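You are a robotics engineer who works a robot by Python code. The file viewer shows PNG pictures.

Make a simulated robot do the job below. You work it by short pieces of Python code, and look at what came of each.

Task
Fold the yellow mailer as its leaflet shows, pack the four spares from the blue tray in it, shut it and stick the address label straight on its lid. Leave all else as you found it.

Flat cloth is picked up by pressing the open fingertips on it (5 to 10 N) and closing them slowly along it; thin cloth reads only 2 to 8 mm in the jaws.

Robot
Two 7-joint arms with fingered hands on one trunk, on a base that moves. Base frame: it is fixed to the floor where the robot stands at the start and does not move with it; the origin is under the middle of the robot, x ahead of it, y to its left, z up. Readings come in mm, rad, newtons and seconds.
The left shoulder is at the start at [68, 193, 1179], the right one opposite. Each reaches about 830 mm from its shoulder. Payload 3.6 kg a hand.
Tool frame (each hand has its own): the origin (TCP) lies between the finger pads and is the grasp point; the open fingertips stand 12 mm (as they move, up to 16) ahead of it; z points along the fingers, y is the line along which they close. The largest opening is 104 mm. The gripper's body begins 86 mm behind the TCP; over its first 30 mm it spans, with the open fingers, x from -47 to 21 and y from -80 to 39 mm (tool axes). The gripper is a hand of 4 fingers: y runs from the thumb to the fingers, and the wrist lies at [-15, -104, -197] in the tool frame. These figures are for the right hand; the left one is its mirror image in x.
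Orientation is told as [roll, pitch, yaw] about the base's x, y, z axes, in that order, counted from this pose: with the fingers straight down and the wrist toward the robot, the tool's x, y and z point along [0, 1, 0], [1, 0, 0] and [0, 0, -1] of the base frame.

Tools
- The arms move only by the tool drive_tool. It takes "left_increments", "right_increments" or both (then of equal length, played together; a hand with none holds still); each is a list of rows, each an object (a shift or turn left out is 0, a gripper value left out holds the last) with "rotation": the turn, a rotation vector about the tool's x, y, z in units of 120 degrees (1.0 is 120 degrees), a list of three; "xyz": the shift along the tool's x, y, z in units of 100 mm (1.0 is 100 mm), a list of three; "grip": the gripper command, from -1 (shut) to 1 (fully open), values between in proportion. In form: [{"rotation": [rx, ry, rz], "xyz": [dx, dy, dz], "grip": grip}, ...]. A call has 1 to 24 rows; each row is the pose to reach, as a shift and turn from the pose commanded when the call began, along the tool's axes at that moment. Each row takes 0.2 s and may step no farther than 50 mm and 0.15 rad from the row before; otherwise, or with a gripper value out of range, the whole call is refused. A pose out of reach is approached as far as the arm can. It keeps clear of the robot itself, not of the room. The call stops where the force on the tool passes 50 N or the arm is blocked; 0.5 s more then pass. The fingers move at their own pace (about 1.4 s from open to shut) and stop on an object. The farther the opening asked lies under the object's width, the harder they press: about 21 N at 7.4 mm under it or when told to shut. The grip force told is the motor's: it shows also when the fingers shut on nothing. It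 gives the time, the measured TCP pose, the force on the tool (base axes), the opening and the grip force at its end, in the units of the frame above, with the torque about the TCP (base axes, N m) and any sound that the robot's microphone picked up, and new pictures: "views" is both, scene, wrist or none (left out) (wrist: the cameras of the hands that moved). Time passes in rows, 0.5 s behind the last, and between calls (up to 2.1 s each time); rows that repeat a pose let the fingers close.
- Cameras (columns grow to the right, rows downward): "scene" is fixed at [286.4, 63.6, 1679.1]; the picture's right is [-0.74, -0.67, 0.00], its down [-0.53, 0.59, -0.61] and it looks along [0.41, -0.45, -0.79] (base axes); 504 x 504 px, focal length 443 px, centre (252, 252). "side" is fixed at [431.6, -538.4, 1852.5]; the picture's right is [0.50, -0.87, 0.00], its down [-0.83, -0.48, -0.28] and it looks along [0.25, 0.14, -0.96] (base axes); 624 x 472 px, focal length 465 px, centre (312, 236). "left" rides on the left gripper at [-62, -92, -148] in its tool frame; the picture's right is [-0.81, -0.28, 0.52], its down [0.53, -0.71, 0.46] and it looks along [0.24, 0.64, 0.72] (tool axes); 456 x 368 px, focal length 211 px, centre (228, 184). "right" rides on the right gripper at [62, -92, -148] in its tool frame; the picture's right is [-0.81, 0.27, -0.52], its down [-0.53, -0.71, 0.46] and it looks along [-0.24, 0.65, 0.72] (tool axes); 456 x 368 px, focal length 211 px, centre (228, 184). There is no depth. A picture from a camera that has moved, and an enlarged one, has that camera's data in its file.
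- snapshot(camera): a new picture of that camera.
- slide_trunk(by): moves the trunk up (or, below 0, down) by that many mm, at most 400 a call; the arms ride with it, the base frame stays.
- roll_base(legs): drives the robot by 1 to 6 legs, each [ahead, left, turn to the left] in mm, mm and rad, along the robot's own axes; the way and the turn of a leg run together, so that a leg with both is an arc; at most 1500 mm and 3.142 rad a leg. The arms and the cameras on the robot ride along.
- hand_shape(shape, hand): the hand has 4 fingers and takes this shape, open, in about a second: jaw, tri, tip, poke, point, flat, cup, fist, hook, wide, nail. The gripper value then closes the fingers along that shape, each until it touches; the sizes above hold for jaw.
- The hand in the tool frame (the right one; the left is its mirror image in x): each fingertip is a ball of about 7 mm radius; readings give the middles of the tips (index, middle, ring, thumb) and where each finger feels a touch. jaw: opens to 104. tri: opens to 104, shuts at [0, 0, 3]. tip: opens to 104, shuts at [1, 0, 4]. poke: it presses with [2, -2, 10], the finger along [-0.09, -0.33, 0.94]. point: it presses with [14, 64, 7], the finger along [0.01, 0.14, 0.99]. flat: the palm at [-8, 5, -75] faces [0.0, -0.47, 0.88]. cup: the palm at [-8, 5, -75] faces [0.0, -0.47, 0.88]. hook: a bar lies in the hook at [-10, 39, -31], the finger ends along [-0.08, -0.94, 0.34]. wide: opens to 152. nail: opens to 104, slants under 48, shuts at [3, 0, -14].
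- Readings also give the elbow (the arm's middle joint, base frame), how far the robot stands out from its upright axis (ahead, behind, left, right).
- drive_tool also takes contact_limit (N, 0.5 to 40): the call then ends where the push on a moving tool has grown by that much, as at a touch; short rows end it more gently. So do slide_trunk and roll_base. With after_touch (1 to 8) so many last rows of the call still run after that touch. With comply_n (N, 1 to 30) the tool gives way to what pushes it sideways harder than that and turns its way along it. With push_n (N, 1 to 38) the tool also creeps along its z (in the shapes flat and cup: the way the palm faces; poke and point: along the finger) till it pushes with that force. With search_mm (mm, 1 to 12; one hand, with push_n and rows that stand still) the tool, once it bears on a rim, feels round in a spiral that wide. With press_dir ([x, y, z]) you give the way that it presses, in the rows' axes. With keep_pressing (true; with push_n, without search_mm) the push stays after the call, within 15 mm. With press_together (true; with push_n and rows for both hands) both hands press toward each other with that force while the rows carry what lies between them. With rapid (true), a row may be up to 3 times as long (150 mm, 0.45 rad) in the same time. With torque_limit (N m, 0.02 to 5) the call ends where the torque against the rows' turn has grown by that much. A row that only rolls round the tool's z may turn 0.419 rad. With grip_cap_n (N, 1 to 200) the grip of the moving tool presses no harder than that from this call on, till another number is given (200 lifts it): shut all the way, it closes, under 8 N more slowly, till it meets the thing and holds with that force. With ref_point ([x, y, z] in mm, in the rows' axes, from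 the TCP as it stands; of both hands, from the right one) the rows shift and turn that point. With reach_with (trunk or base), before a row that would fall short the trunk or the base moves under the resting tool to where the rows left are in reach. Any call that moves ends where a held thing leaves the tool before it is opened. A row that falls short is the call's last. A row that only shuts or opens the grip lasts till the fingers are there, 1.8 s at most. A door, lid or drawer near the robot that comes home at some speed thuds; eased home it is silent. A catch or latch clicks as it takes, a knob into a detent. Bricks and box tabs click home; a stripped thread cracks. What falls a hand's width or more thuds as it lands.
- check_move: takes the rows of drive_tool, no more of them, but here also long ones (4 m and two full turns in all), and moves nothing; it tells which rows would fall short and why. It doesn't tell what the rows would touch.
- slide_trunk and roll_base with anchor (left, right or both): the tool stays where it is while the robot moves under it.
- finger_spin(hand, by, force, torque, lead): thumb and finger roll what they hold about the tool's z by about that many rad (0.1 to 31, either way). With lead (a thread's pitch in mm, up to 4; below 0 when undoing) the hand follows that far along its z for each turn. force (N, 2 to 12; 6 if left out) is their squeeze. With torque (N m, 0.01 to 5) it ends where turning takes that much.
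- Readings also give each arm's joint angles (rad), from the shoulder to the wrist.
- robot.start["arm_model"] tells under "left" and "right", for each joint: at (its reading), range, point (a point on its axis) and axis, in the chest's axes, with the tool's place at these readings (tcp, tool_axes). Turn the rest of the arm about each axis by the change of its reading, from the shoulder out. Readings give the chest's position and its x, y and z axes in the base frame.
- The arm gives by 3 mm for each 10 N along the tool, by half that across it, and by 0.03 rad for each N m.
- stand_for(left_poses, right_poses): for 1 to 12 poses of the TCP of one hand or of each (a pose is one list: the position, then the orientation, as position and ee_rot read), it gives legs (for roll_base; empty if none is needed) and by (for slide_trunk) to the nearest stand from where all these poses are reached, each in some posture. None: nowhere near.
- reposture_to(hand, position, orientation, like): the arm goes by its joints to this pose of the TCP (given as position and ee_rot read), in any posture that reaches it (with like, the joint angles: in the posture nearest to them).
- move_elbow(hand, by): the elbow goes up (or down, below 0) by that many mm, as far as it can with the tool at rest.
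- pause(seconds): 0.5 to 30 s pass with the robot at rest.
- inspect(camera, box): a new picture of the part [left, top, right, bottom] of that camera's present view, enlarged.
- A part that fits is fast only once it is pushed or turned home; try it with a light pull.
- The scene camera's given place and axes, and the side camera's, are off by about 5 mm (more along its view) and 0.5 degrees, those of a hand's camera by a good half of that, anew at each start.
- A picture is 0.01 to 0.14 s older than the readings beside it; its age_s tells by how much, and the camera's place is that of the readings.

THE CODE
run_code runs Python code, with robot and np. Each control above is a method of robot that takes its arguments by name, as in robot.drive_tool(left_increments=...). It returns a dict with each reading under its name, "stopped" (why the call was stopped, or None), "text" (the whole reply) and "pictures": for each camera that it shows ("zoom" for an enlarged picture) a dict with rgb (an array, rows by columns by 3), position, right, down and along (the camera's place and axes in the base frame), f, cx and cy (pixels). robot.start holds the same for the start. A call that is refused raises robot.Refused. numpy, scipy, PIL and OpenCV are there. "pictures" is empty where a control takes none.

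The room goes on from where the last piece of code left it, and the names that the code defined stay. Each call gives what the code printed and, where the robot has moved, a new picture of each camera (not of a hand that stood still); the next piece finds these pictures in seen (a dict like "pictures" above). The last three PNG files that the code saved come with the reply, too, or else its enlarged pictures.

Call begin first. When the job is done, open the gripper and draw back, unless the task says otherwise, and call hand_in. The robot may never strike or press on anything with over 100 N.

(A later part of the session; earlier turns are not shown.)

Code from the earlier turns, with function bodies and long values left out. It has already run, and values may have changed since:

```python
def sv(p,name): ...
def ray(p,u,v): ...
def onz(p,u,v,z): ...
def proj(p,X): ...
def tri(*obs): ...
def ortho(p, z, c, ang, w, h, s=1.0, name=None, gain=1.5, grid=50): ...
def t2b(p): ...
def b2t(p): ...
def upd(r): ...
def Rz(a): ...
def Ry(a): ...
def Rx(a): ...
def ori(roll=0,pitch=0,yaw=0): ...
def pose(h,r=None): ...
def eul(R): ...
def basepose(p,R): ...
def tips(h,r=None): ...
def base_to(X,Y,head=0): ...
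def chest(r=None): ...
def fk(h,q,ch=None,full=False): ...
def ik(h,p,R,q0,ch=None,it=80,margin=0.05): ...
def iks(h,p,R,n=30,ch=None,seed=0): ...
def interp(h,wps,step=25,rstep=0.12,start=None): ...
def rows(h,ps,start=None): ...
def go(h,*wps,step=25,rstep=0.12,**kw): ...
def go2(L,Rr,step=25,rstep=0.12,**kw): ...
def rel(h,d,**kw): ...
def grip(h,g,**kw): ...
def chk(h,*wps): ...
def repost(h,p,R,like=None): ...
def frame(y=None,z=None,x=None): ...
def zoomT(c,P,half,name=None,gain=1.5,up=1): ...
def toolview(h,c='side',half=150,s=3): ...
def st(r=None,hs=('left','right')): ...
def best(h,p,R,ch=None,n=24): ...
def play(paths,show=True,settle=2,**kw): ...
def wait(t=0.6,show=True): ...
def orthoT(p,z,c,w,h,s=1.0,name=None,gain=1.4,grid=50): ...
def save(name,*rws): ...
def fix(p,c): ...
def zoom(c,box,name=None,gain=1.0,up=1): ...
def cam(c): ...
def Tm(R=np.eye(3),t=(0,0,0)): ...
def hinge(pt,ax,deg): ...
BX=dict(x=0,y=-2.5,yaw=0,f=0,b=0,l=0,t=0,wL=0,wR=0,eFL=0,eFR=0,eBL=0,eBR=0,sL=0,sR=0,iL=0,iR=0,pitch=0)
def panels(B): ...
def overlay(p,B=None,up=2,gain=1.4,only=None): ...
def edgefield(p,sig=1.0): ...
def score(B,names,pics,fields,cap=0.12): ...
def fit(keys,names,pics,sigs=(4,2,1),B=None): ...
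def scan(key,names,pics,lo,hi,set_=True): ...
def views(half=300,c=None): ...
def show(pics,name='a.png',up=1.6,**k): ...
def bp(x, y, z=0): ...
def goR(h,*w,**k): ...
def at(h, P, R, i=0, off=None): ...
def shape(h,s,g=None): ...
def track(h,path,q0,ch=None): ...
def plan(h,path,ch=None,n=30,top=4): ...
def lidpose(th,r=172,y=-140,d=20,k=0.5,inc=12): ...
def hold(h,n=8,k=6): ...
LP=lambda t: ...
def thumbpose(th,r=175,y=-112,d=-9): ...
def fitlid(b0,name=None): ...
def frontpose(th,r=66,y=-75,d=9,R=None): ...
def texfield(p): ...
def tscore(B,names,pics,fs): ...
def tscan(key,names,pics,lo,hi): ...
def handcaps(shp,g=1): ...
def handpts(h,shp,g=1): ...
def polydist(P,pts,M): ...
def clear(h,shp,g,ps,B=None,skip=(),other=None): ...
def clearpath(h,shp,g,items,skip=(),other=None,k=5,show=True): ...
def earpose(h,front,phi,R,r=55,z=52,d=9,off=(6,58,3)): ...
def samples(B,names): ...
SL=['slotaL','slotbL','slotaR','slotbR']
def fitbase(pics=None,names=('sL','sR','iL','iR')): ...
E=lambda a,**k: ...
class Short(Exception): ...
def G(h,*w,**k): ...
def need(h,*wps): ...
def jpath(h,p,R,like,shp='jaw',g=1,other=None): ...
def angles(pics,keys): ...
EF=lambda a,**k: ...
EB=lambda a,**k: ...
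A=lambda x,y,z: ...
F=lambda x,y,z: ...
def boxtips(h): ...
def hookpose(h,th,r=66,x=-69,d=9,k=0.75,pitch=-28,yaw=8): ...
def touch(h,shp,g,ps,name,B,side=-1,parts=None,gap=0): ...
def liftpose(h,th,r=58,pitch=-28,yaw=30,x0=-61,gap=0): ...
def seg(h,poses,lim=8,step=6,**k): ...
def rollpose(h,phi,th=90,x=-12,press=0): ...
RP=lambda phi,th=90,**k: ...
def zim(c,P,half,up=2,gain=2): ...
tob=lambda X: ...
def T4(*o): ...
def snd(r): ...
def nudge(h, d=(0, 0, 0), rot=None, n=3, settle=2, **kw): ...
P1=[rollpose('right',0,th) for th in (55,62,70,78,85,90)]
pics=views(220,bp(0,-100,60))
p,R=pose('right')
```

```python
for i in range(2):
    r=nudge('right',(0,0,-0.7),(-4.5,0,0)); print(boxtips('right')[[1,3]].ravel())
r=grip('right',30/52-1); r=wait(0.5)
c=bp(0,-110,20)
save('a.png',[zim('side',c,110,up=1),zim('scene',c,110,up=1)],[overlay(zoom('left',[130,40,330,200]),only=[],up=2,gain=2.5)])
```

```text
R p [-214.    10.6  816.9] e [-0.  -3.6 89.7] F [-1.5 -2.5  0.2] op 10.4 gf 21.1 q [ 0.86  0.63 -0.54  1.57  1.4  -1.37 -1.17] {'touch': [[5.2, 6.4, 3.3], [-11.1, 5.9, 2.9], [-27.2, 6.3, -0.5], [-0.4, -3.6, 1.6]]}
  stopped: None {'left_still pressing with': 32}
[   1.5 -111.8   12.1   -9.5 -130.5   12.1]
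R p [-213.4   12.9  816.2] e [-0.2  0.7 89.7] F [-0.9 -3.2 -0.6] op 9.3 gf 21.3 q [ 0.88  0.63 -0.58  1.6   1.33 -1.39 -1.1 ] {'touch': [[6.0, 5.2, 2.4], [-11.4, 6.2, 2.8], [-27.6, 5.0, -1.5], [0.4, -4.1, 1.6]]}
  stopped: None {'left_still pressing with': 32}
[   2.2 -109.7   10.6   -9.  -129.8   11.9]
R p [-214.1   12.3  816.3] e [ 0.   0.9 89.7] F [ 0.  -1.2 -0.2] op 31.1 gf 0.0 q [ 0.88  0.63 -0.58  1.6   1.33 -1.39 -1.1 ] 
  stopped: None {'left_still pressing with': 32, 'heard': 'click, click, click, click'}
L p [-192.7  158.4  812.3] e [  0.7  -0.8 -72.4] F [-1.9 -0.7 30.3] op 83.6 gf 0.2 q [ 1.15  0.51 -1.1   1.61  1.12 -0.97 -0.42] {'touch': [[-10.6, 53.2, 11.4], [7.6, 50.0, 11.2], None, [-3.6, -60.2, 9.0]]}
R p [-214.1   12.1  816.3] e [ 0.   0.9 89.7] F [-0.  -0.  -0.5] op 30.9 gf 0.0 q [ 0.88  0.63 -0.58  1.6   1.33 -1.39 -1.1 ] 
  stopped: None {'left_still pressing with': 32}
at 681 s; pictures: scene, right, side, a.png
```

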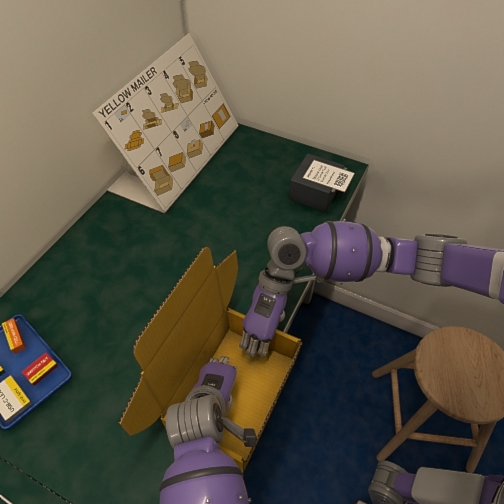

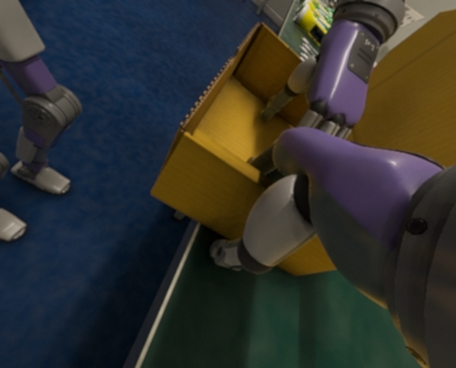

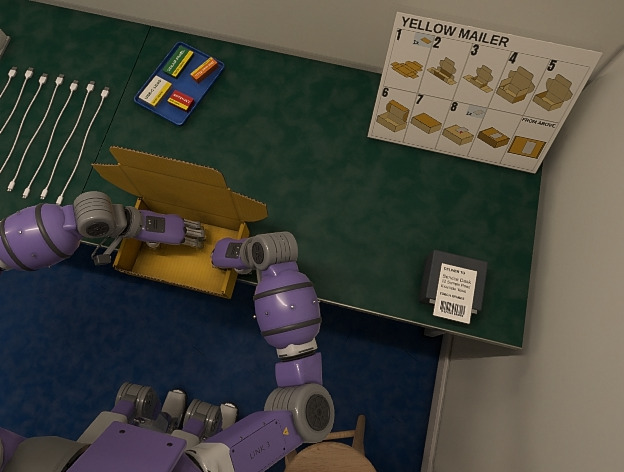

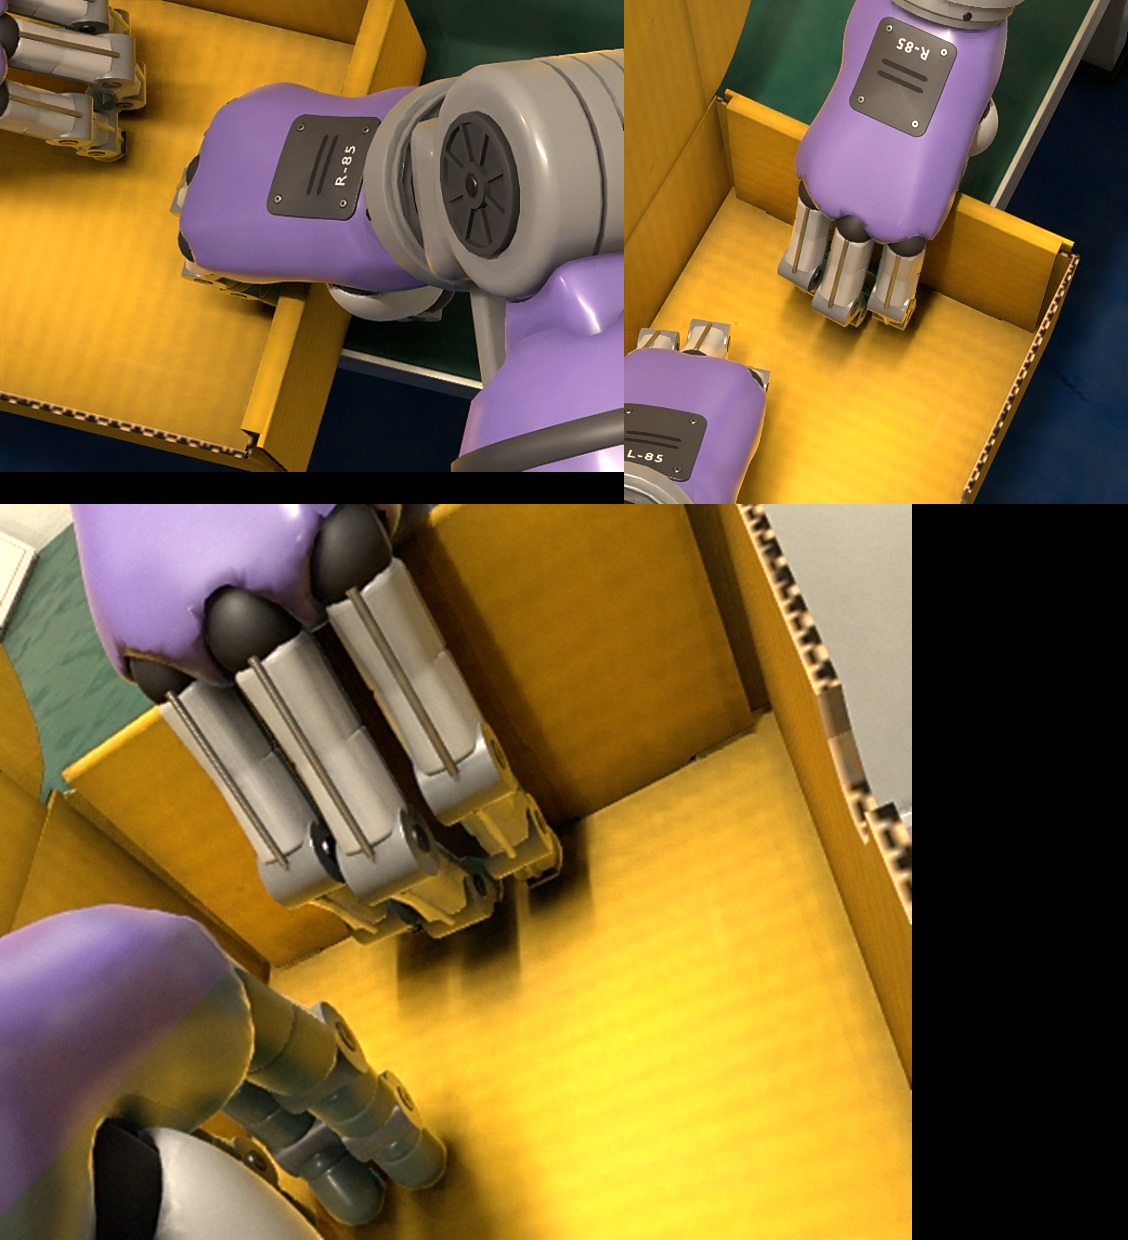

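```python
BX.update(sR=90,iR=180)
r=nudge('right',(0,0,8)); r=grip('right',-1)
p,R=pose('left')
G('left',(p+[0,0,25],R),step=8)
RL=Rz(BX['yaw'])@ori(0,0,-90)
G('left',(p+[-15,0,105],R,0),(bp(-12,121,110),RL,0),step=20)
G('left',(bp(-12,121,22),RL,-0.2),step=12,settle=1,contact_limit=5)
r=grip('left',-1)
pL,RL=pose('left'); pR,RR=pose('right')
d=np.array([72,0,1.])
r=go2([(pL+d,RL)],[(pR+d,RR)],step=8,settle=2)
BX['x']+=72
pics=views(300); fitbase(pics); show(pics,'a.png')
```

```text
R p [-212.6   13.1  824. ] e [ 0.   0.9 89.7] F [ 0.  -0.1 -0.1] op 30.9 gf 0.1 q [ 0.89  0.64 -0.58  1.62  1.33 -1.4  -1.08] 
  stopped: None {'left_still pressing with': 32}
R p [-212.5   13.4  823.7] e [-0.1  0.9 90. ] F [-0.   0.6 -0.1] op 1.1 gf 20.9 q [ 0.89  0.64 -0.58  1.62  1.33 -1.4  -1.08] {'touch': [[6.7, 4.5, 3.5], [-10.3, 3.4, 3.8], [-26.2, 4.0, 0.7], [0.2, -5.9, 2.6]]}
  stopped: None {'left_still pressing with': 32}
L p [-194.5  161.4  819.7] e [  0.3   0.1 -72.5] F [-0.1 -0.5  0. ] op 85.5 gf 0.0 q [ 1.16  0.52 -1.09  1.64  1.12 -1.   -0.4 ] 
  stopped: stopped in row 6 (left hand): the held thing left the tool; the commanded pose is now the measured one 
L p [-192.4  157.7  836.8] e [  0.5  -1.  -72.5] F [ 0.2 -0.3  0.4] op 85.5 gf 0.1 q [ 1.17  0.53 -1.08  1.68  1.13 -1.02 -0.38] 
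L p [-215.7  255.2  914.5] e [  0.2  -0.1 -90. ] F [ 0.3  0.4 -0. ] op 51.4 gf 0.1 q [ 1.25  0.77 -0.94  1.8   1.54 -1.27 -0.78] 
L p [-214.6  255.6  823.4] e [  0.    0.5 -90.5] F [1.4 1.1 0.4] op 42.3 gf 0.1 q [ 1.14  0.71 -1.01  1.63  1.48 -1.14 -0.96] 
L p [-214.6  255.9  823.5] e [  0.    0.5 -90.5] F [-0.1 -0.4  0.1] op 7.7 gf 21.2 q [ 1.14  0.71 -1.01  1.63  1.48 -1.14 -0.96] {'touch': [[-6.1, 6.3, 3.3], [10.9, 6.7, 4.1], [28.1, 8.2, 0.1], [-0.8, -2.8, 2.8]]}
L p [-140.2  253.2  823.5] e [  0.1   0.2 -90.9] F [-0.2  0.3  1.3] op 6.1 gf 20.9 q [ 1.27  0.52 -0.99  1.24  1.53 -1.22 -1.16] {'touch': [[-5.9, 5.8, 4.1], [10.4, 7.7, 3.4], [27.2, 7.7, -0.1], [0.0, -2.8, 2.2]]}
R p [-141.9   13.1  825.7] e [-0.1  0.9 90.1] F [ 0.2 -0.3 -0.7] op 0.9 gf 20.6 q [ 1.1   0.49 -0.61  1.25  1.33 -1.44 -1.24] {'touch': [[8.4, 2.7, 4.0], [-13.9, 1.4, 2.1], [-28.6, 1.3, 1.3], [0.5, -6.1, 3.5]]}
{'x': -122.8, 'y': 127.0, 'yaw': -1.8} 0.258
at 699 s; pictures: scene, right, left, side, a.png
```

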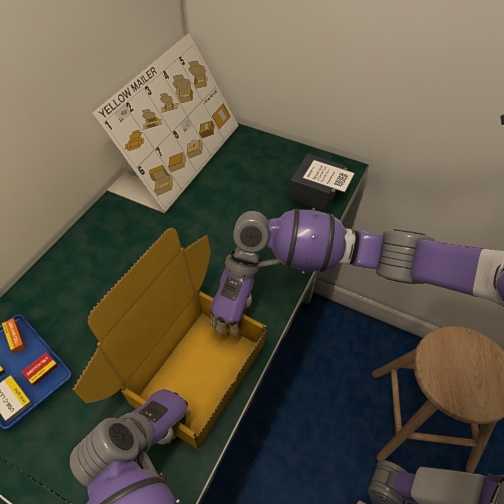

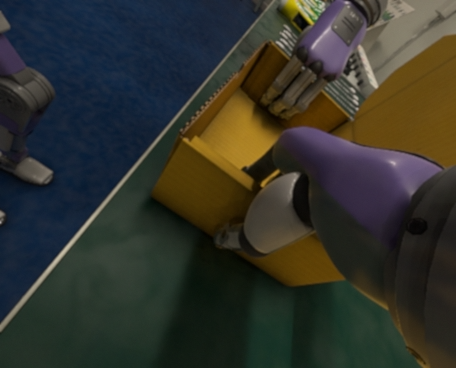

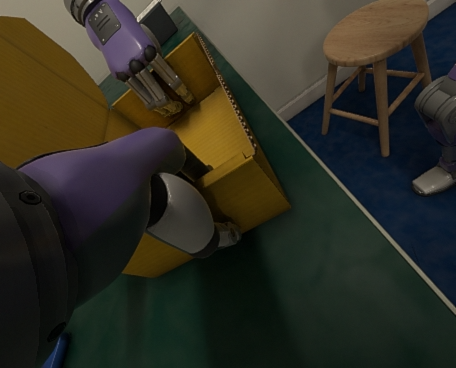

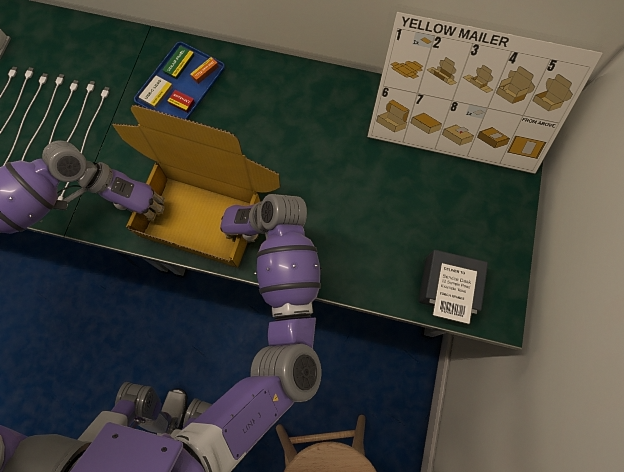

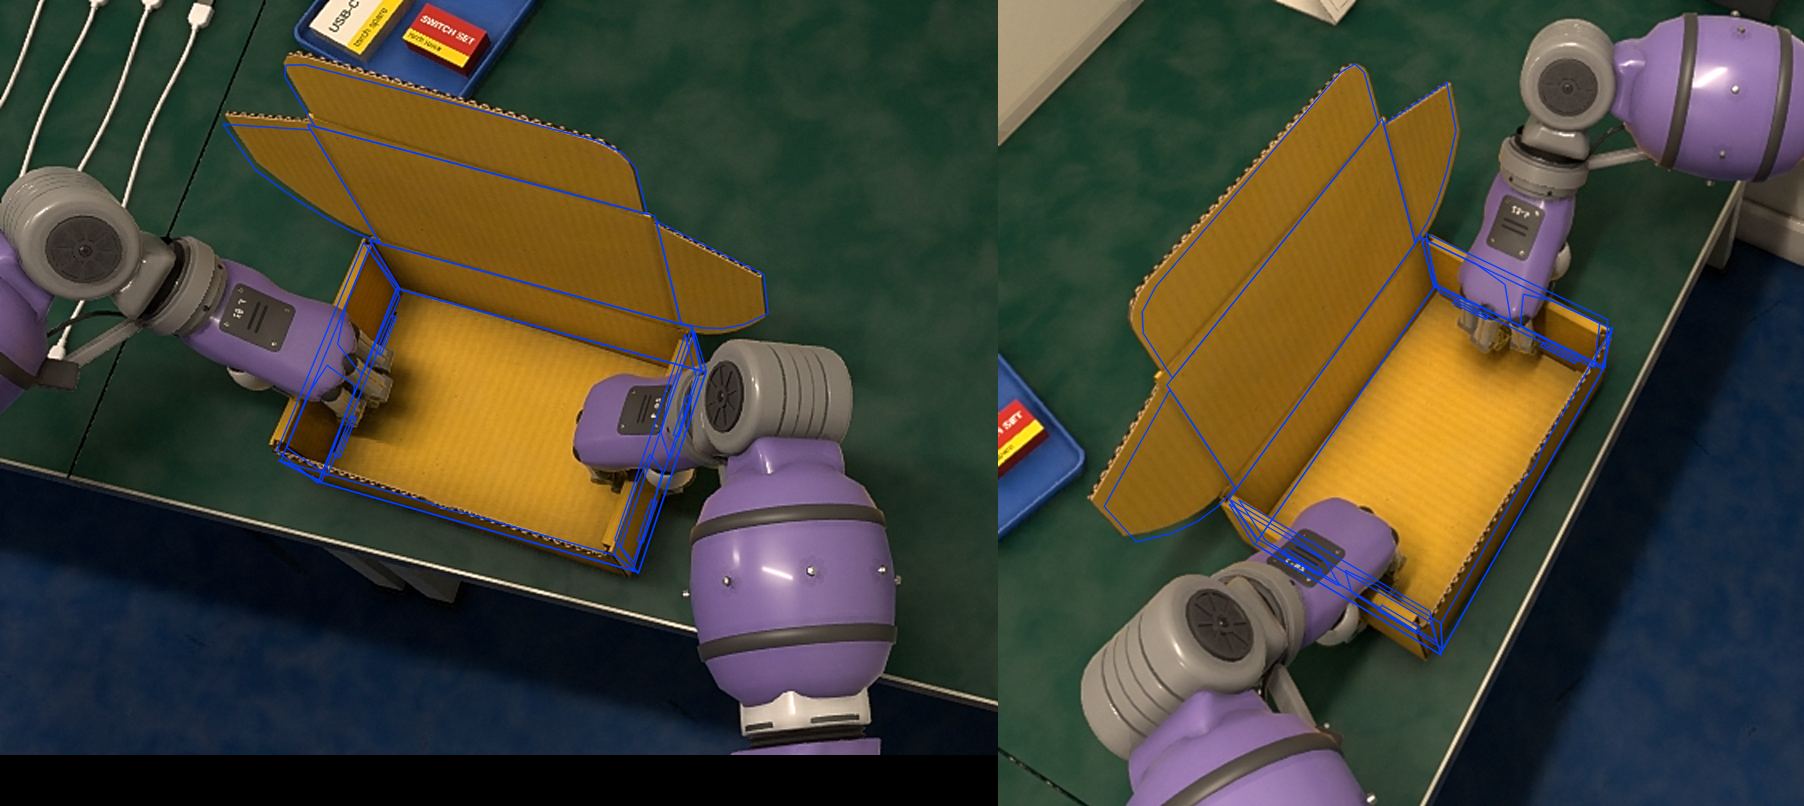

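```python
r=upd(robot.drive_tool(left_increments=[{'grip':-0.2}],right_increments=[{'grip':-0.2}])); st(r)
pL,RL=pose('left'); pR,RR=pose('right')
r=go2([(pL+[-10,0,105],RL),(pL+[-90,70,140],RL)],[(pR+[-10,0,105],RR),(pR+[-90,-70,140],RR)],step=20,settle=1)
print(SL)
pics=views(280); BX.update(x=-128,y=132,yaw=-1)
fit(['x','y','yaw'],['f','l','wL','wR','t'],pics,sigs=(3,2,1)); show(pics,'a.png')
z=zoom('side',[370,85,560,175],up=1); save('b.png',[overlay(z,only=[],up=2.5,gain=1.3)])
```

```text
L p [-139.9  253.9  822.6] e [  0.1   0.3 -90.6] F [0.2 0.  0.6] op 41.2 gf 0.0 q [ 1.26  0.52 -0.99  1.24  1.53 -1.22 -1.15] 
R p [-141.9   13.   826. ] e [-0.2  0.7 89.9] F [-0.   0.4 -0.3] op 39.7 gf 0.1 q [ 1.1   0.49 -0.61  1.25  1.33 -1.44 -1.24] 
L p [-233.   324.9  966.2] e [  0.2   0.3 -90.6] F [-0.5 -0.3 -0.4] op 41.2 gf 0.0 q [ 1.26  0.96 -0.83  1.88  1.71 -1.36 -0.85] 
R p [-231.6  -57.9  967.2] e [-0.2  0.7 89.9] F [-0.1  0.7  0.1] op 39.8 gf 0.1 q [ 0.98  0.85 -0.36  1.84  1.59 -1.66 -0.94] 
['slotaL', 'slotbL', 'slotaR', 'slotbR']
{'x': -119.7, 'y': 130.5, 'yaw': -4.2} 0.364
at 704 s; pictures: scene, right, left, side, a.png, b.png
```

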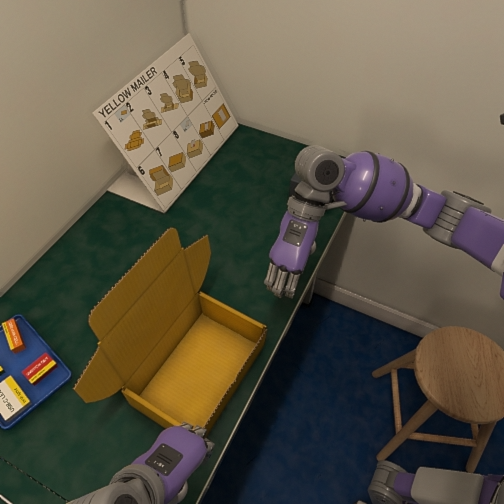

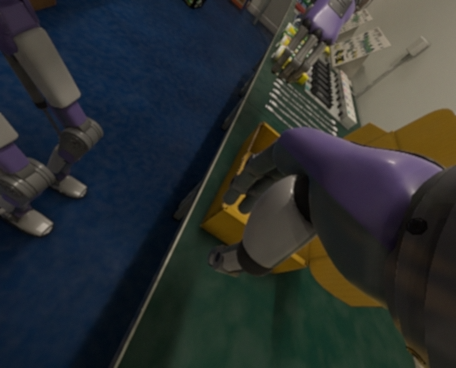

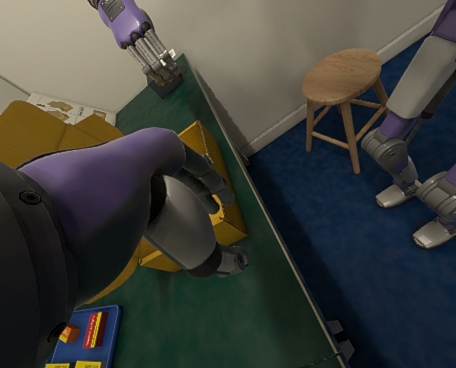

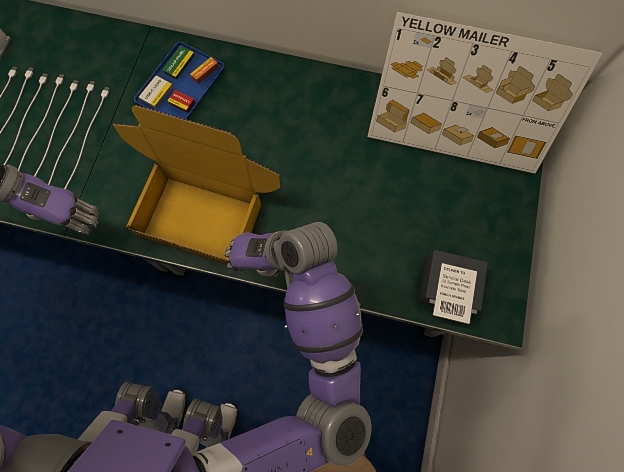

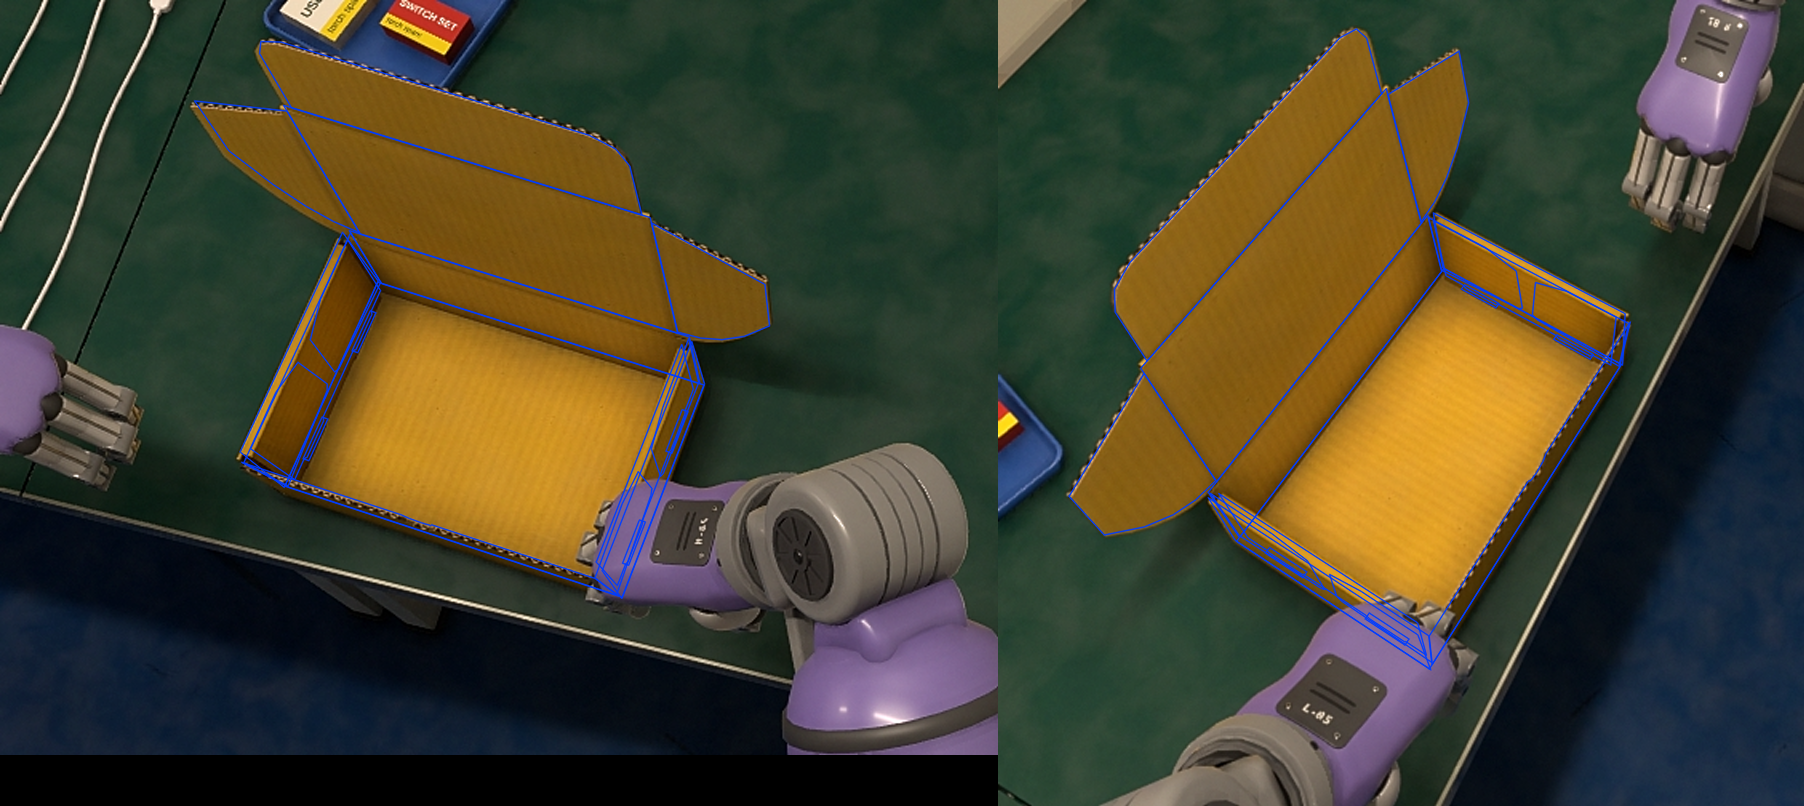

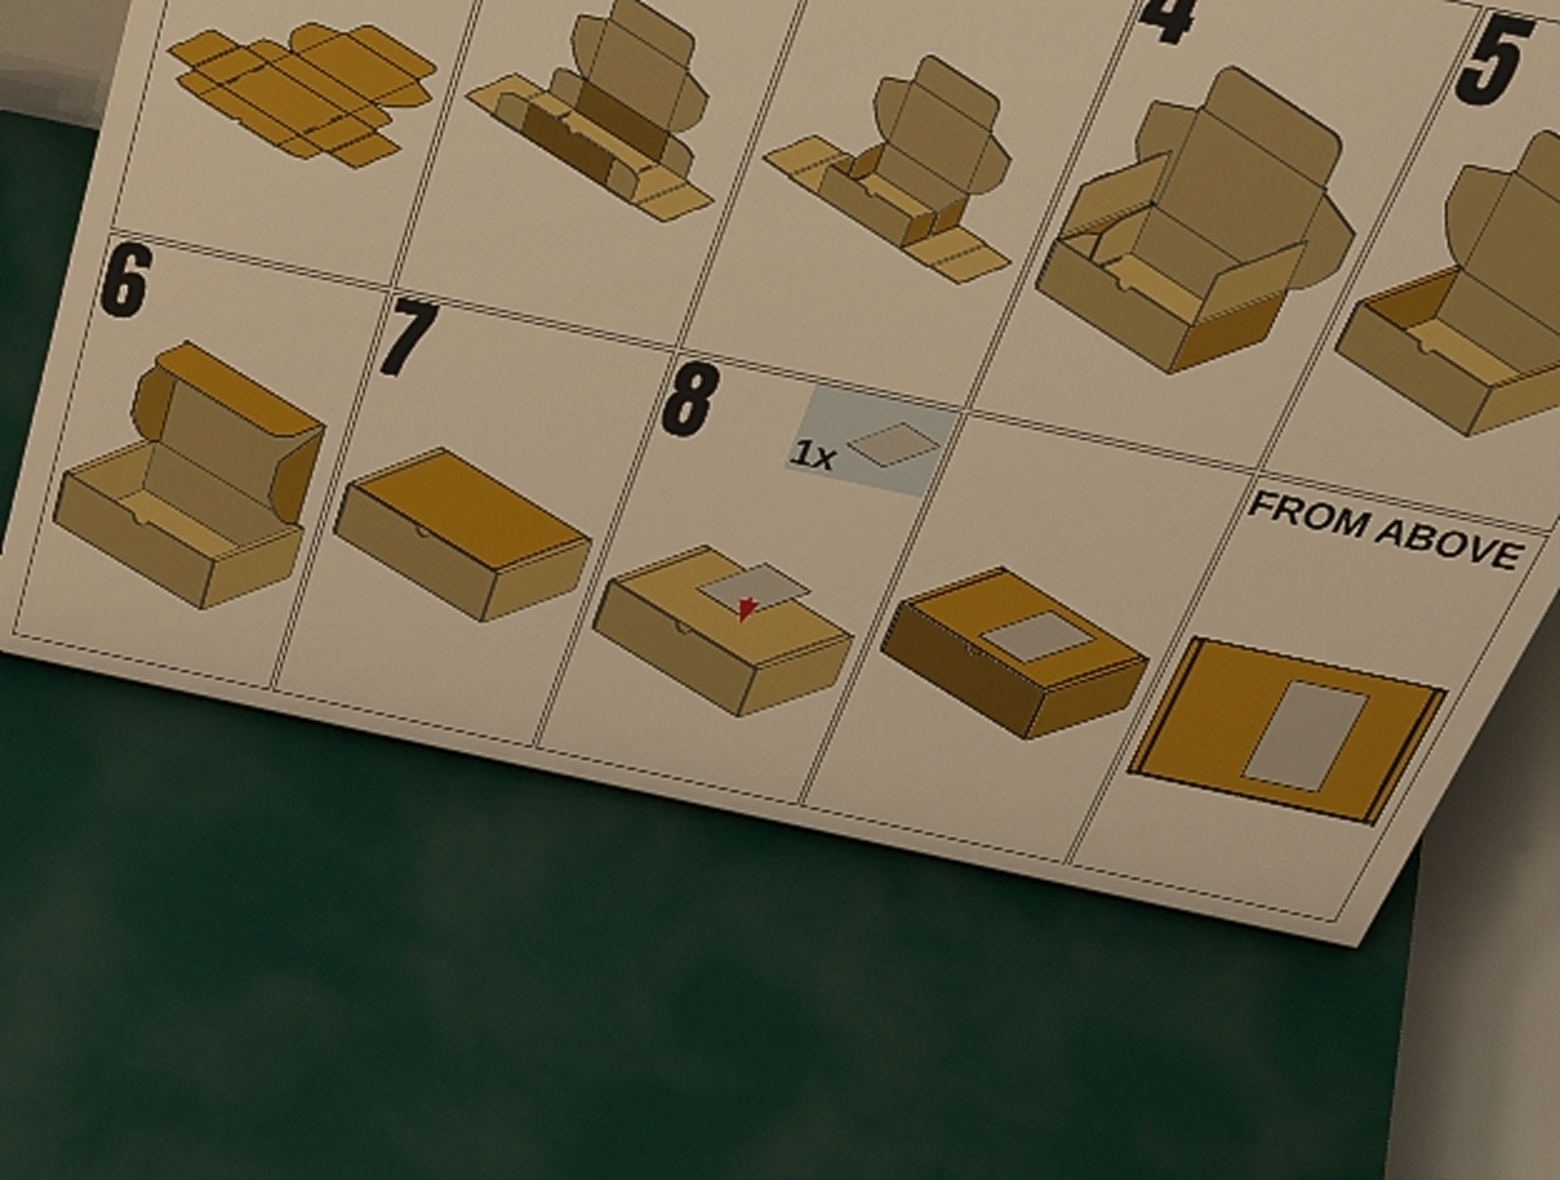

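```python
pics=views(190,bp(0,0,30))
res=[]
for x0,f0,b0 in ((-120,85,87),(-125,89,85),(-129,90,83)):
    B={**BX,'x':x0,'f':f0,'b':b0}
    fit(['x','y','yaw','f','b'],['f','base','sL','sR','wL','wR'],pics,sigs=(2,1),B=B); res.append(B)
save('a.png',[overlay(p,B=res[1],up=1.7,gain=1.8,only=['base','f','sL','sR','wL','wR']) for p in pics])
```

```text
{'x': -122.4, 'y': 131.9, 'yaw': -3.7, 'f': 86.3, 'b': 87.5} 0.341
{'x': -124.4, 'y': 131.2, 'yaw': -3.5, 'f': 87.7, 'b': 86.1} 0.336
{'x': -124.4, 'y': 131.2, 'yaw': -3.5, 'f': 87.7, 'b': 86.1} 0.336
at 704 s; pictures: a.png
```

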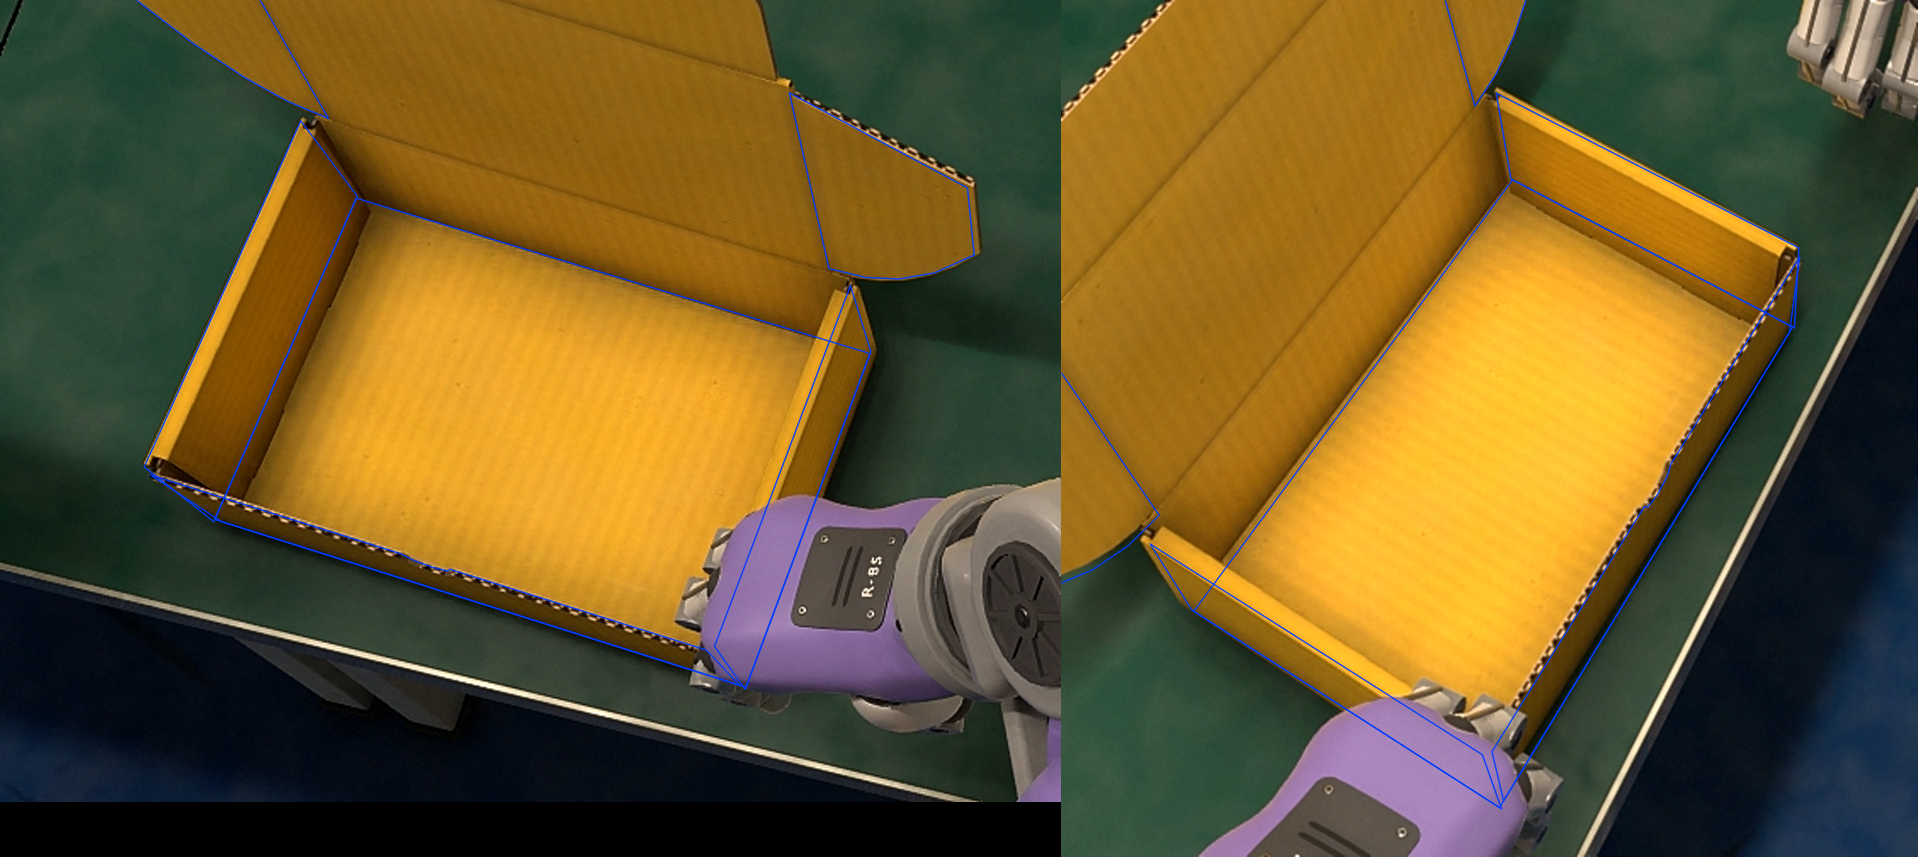

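```python
BX.update(x=-124,y=131.3,yaw=-3.5,f=87.7,b=86.3)
def sideR(h,psi,el=0):
    s=-1 if h=='left' else 1   # right hand: psi toward +y
    a=np.radians(psi); e=np.radians(el)
    z=np.array([np.cos(a)*np.cos(e),s*np.sin(a)*np.cos(e),-np.sin(e)]); y=np.array([np.sin(a),-s*np.cos(a),0])
    return Rz(BX['yaw'])@np.c_[np.cross(y,z),y,z]
def wingpose(h,phi,psi=88,el=15,u=60,d=48,B=None,g=1):
    k='wL' if h=='left' else 'wR'; s=1 if h=='left' else -1
    B={**BX,**(B or {}),k:phi}; pts,M=panels(B)[k]
    P=(M@np.array([158+u,s*(112+d),-9,1]))[:3]
    return at(h,P,sideR(h,psi,el),off=[11*s,7+52*(g+1)/2,4]),B
def lean(phi): return {'l':float(np.interp(phi,[0,10,25,50,75,95,115,130],[0,2,9,9,4,0,-5,-10])),'b':float(np.interp(phi,[0,15,70,100,130],[BX['b'],91,91,88,84]))}
HL=(bp(-25,35,11),Rz(BX['yaw'])@ori(0,0,-65))
for phi in (0,20,45,70,90,110,130):
    ps,B=wingpose('right',phi,B=lean(phi)); print(phi,ps[0].round(),end=''); clearpath('right','jaw',1,[(ps,B)],other=('left','jaw',0.65,HL))
clearpath('left','jaw',0.65,[(HL,{**lean(phi),'wR':phi}) for phi in (0,20,45,70,90,110,130)],k=7)
print(chest())
path=[wingpose('right',phi,B=lean(phi))[0] for phi in (0,20,45,70,90,110,130)]
res=plan('right',path)
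```

```text
0 [-95. -30. 951.]   wR:-10(I1@0) l:35(I2@0) sR:55(G2@0) b:57(G2@0) eBR:59(G2@0)
20 [-130.  -28.  950.]   wR:-2(I1@0) l:35(I2@0) sR:52(G2@0) iR:56(G2@0) b:57(G2@0)
45 [-151.  -19.  946.]   wR:-1(I2@0) l:35(I2@0) sR:44(G2@0) iR:47(G2@0) eBR:51(G2@0)
70 [-161.   -3.  947.]   wR:-3(I2@0) sR:35(G2@0) l:37(I2@0) iR:38(G2@0) eBR:43(G2@0)
90 [-157.   13.  951.]   wR:-3(I2@0) sR:35(G2@0) iR:36(G2@0) l:40(M2@0) eBR:41(G2@0)
110 [-145.   29.  957.]   wR:-2(I2@0) l:38(G2@0) iR:40(G2@0) sR:41(G2@0) eBR:44(G2@0)
130 [-125.   44.  960.]   wR:0(M2@0) l:30(G2@0) iR:46(G1@0) sR:47(G1@0) eBR:49(G1@0)
   base:-1(M2@0) table:2(M2@0) f:24(T0@0) iL:29(T2@0) eFL:31(T2@0) sL:35(T2@0) wL:36(drum0@2)
(array([-624.57,  157.17, 1230.5 ]), array([[ 0.92, -0.  ,  0.39],
       [ 0.  ,  1.  ,  0.  ],
       [-0.39,  0.  ,  0.92]]))
   0.74 7 [ 0.72  0.75 -0.34  1.45  2.03 -0.67  0.1 ] [ 0.7   0.81 -0.53  1.72  1.83 -0.4   0.38] [-505. -241. 1008.]
   0.74 7 [ 0.7   0.7  -0.27  1.45  1.95 -0.72  0.14] [ 0.66  0.75 -0.43  1.72  1.74 -0.48  0.42] [-506. -231.  999.]
   0.73 7 [ 1.45  1.07 -1.6   1.45  0.44  0.46  2.2 ] [ 1.28  1.06 -1.4   1.72  0.64  0.19  1.91] [-453. -295. 1134.]
   0.41 7 [ 0.74  0.15  0.41  1.45  1.28 -1.32  0.17] [ 0.62  0.01  0.33  1.72  1.15 -1.26  0.3 ] [-477.  -94.  943.]
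at 704 s; pictures: none, as the robot has not moved
```

```python
gW=0.2
for phi in (0,20,45,70,90,110,130):
    ps,B=wingpose('right',phi,B=lean(phi),g=gW); print(phi,ps[0].round(),end=''); clearpath('right','jaw',gW,[(ps,B)],other=('left','jaw',0.65,HL),k=4)
G('left',(HL[0]+[0,0,125],HL[1],0.65),(HL[0]+[0,0,8],HL[1],0.65),step=20)
G('left',(HL[0]-[0,0,4],HL[1],0.65),step=3,contact_limit=4)
r=hold('left',20,8)
W0=wingpose('right',-8,g=gW)[0]; pre=(W0[0]+[0,-70,0],W0[1])
p,R=pose('right')
w=[(np.array([-200,-110,990.]),ori(0,-30,70)@Rz(-30)),pre]
print(eul(pre[1]))
print(chk('right',(pre[0]+[-60,-20,40],pre[1]),pre,W0))
```

```text
0 [-74. -32. 951.]   wR:-6(I1@0) l:35(I2@0) sR:54(G2@0) b:57(G2@0)
20 [-109.  -30.  950.]   wR:-1(M2@0) l:35(I2@0) sR:52(G2@0) iR:56(G2@0)
45 [-130.  -21.  946.]   wR:-2(I2@0) l:35(I2@0) sR:44(G2@0) iR:48(G2@0)
70 [-140.   -5.  947.]   wR:-3(I2@0) sR:35(G2@0) l:38(I2@0) iR:38(G2@0)
90 [-136.   11.  951.]   wR:-3(I2@0) sR:35(G2@0) iR:36(G2@0) l:41(I2@0)
110 [-124.   27.  957.]   wR:-2(I2@0) l:39(G1@0) iR:40(G2@0) sR:41(G1@0)
130 [-104.   42.  960.]   wR:1(M2@0) l:30(G1@0) iR:46(G1@0) sR:47(G1@0)
L p [-148.1  167.6  816.5] e [ -0.3  -0.1 -68.8] F [ 0.4 -0.1  0. ] op 84.6 gf 0.0 q [ 1.23  0.45 -1.09  1.44  1.19 -0.98 -0.47] 
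L p [-144.5  166.   815.2] e [  0.3  -0.2 -68.3] F [0.6 0.8 0.3] op 84.6 gf 0.1 q [ 1.22  0.45 -1.09  1.44  1.17 -0.96 -0.46] {'touch': [None, [7.0, 50.9, 12.2], None, None]}
  stopped: stopped in row 4 (left hand): the force on the tool changed by as much as was asked; the commanded pose now lies on the row's line, as far along as the tool got 
L p [-143.6  165.6  813.4] e [  0.6  -1.1 -68.2] F [-2.   1.7 17.8] op 84.8 gf 0.1 q [ 1.22  0.45 -1.08  1.43  1.18 -0.95 -0.48] {'touch': [None, [8.5, 50.2, 12.1], None, [-3.8, -57.5, 10.2]]}
  stopped: None {'left_still pressing with': 20}
[75.   0.  -5.5]
every row is in reach
right fingertips at the last pose, as now bent (base frame): [[727.0, -265.0, 955.0], [727.0, -269.0, 938.0], [730.0, -277.0, 924.0], [672.0, -277.0, 949.0]]
at 711 s; pictures: scene, left, side
```

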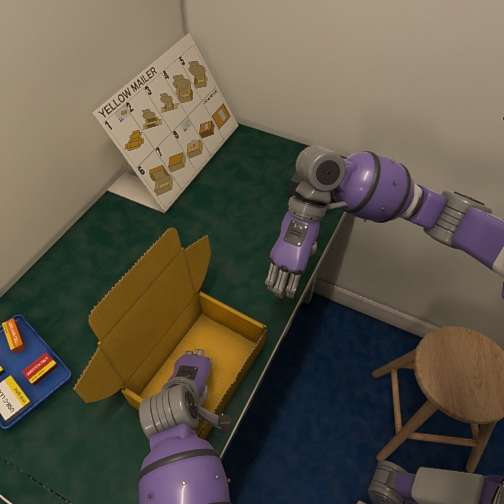

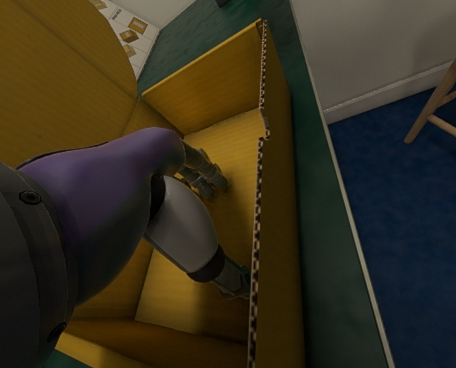

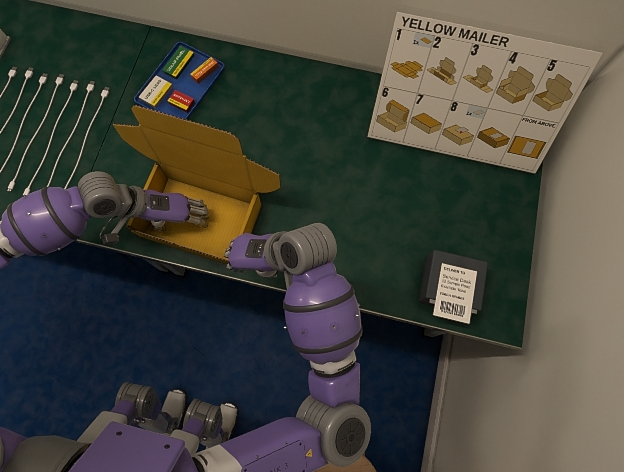

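```python
W0=wingpose('right',-14,g=gW)[0]; pre=(W0[0]+[0,-60,0],W0[1])
w=[(np.array([-190,-110,975.]),pre[1],gW),(pre[0],pre[1],gW)]
print(chk('right',*w))
G('right',*w,step=20)
clearpath('right','jaw',gW,[((W0[0]+[0,-d,0],W0[1]),{}) for d in (0,10,20,30,40)])
G('right',W0,step=10,contact_limit=3)
seg('right',[wingpose('right',phi,B=lean(max(phi,0)),g=gW)[0] for phi in (0,10,20,32,45,58,70,80,90)],lim=8)
BX.update(lean(90),wR=90)
pics=views(220,bp(40,-60,130)); show(pics,'a.png',only=['wR','l','t','b','wL'])
```

```text
every row is in reach
right fingertips at the last pose, as now bent (base frame): [[747.0, -320.0, 954.0], [748.0, -324.0, 938.0], [750.0, -332.0, 924.0], [692.0, -332.0, 949.0]]
R p [-61.1 -90.6 949.4] e [74.8 -0.2 -5.3] F [ 0.3 -0.  -0.3] op 62.5 gf 0.0 q [ 0.86  0.6  -0.09  1.12  1.88 -1.01  0.  ] 
  stopped: None {'left_still pressing with': 20}
   wR:9(I0@0) l:35(I2@0) sR:55(G2@0) b:57(G2@0) eBR:59(G2@0)
R p [-61.1 -26.3 948.9] e [75.   0.2 -5.9] F [-0.   0.2  0. ] op 62.5 gf 0.1 q [ 0.81  0.56 -0.19  1.3   1.8  -0.84  0.15] 
  stopped: None {'left_still pressing with': 20}
R p [-137.9    9.7  953.4] e [74.9  0.3 -5.6] F [ 0.3 -2.6 -0.1] op 62.2 gf 0.1 q [ 0.53  0.64 -0.16  1.7   1.7  -0.69  0.34] {'touch': [[10.0, 40.0, 10.6], None, None, None]}
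  stopped: None {'left_still pressing with': 20}
at 727 s; pictures: scene, right, side, a.png
```

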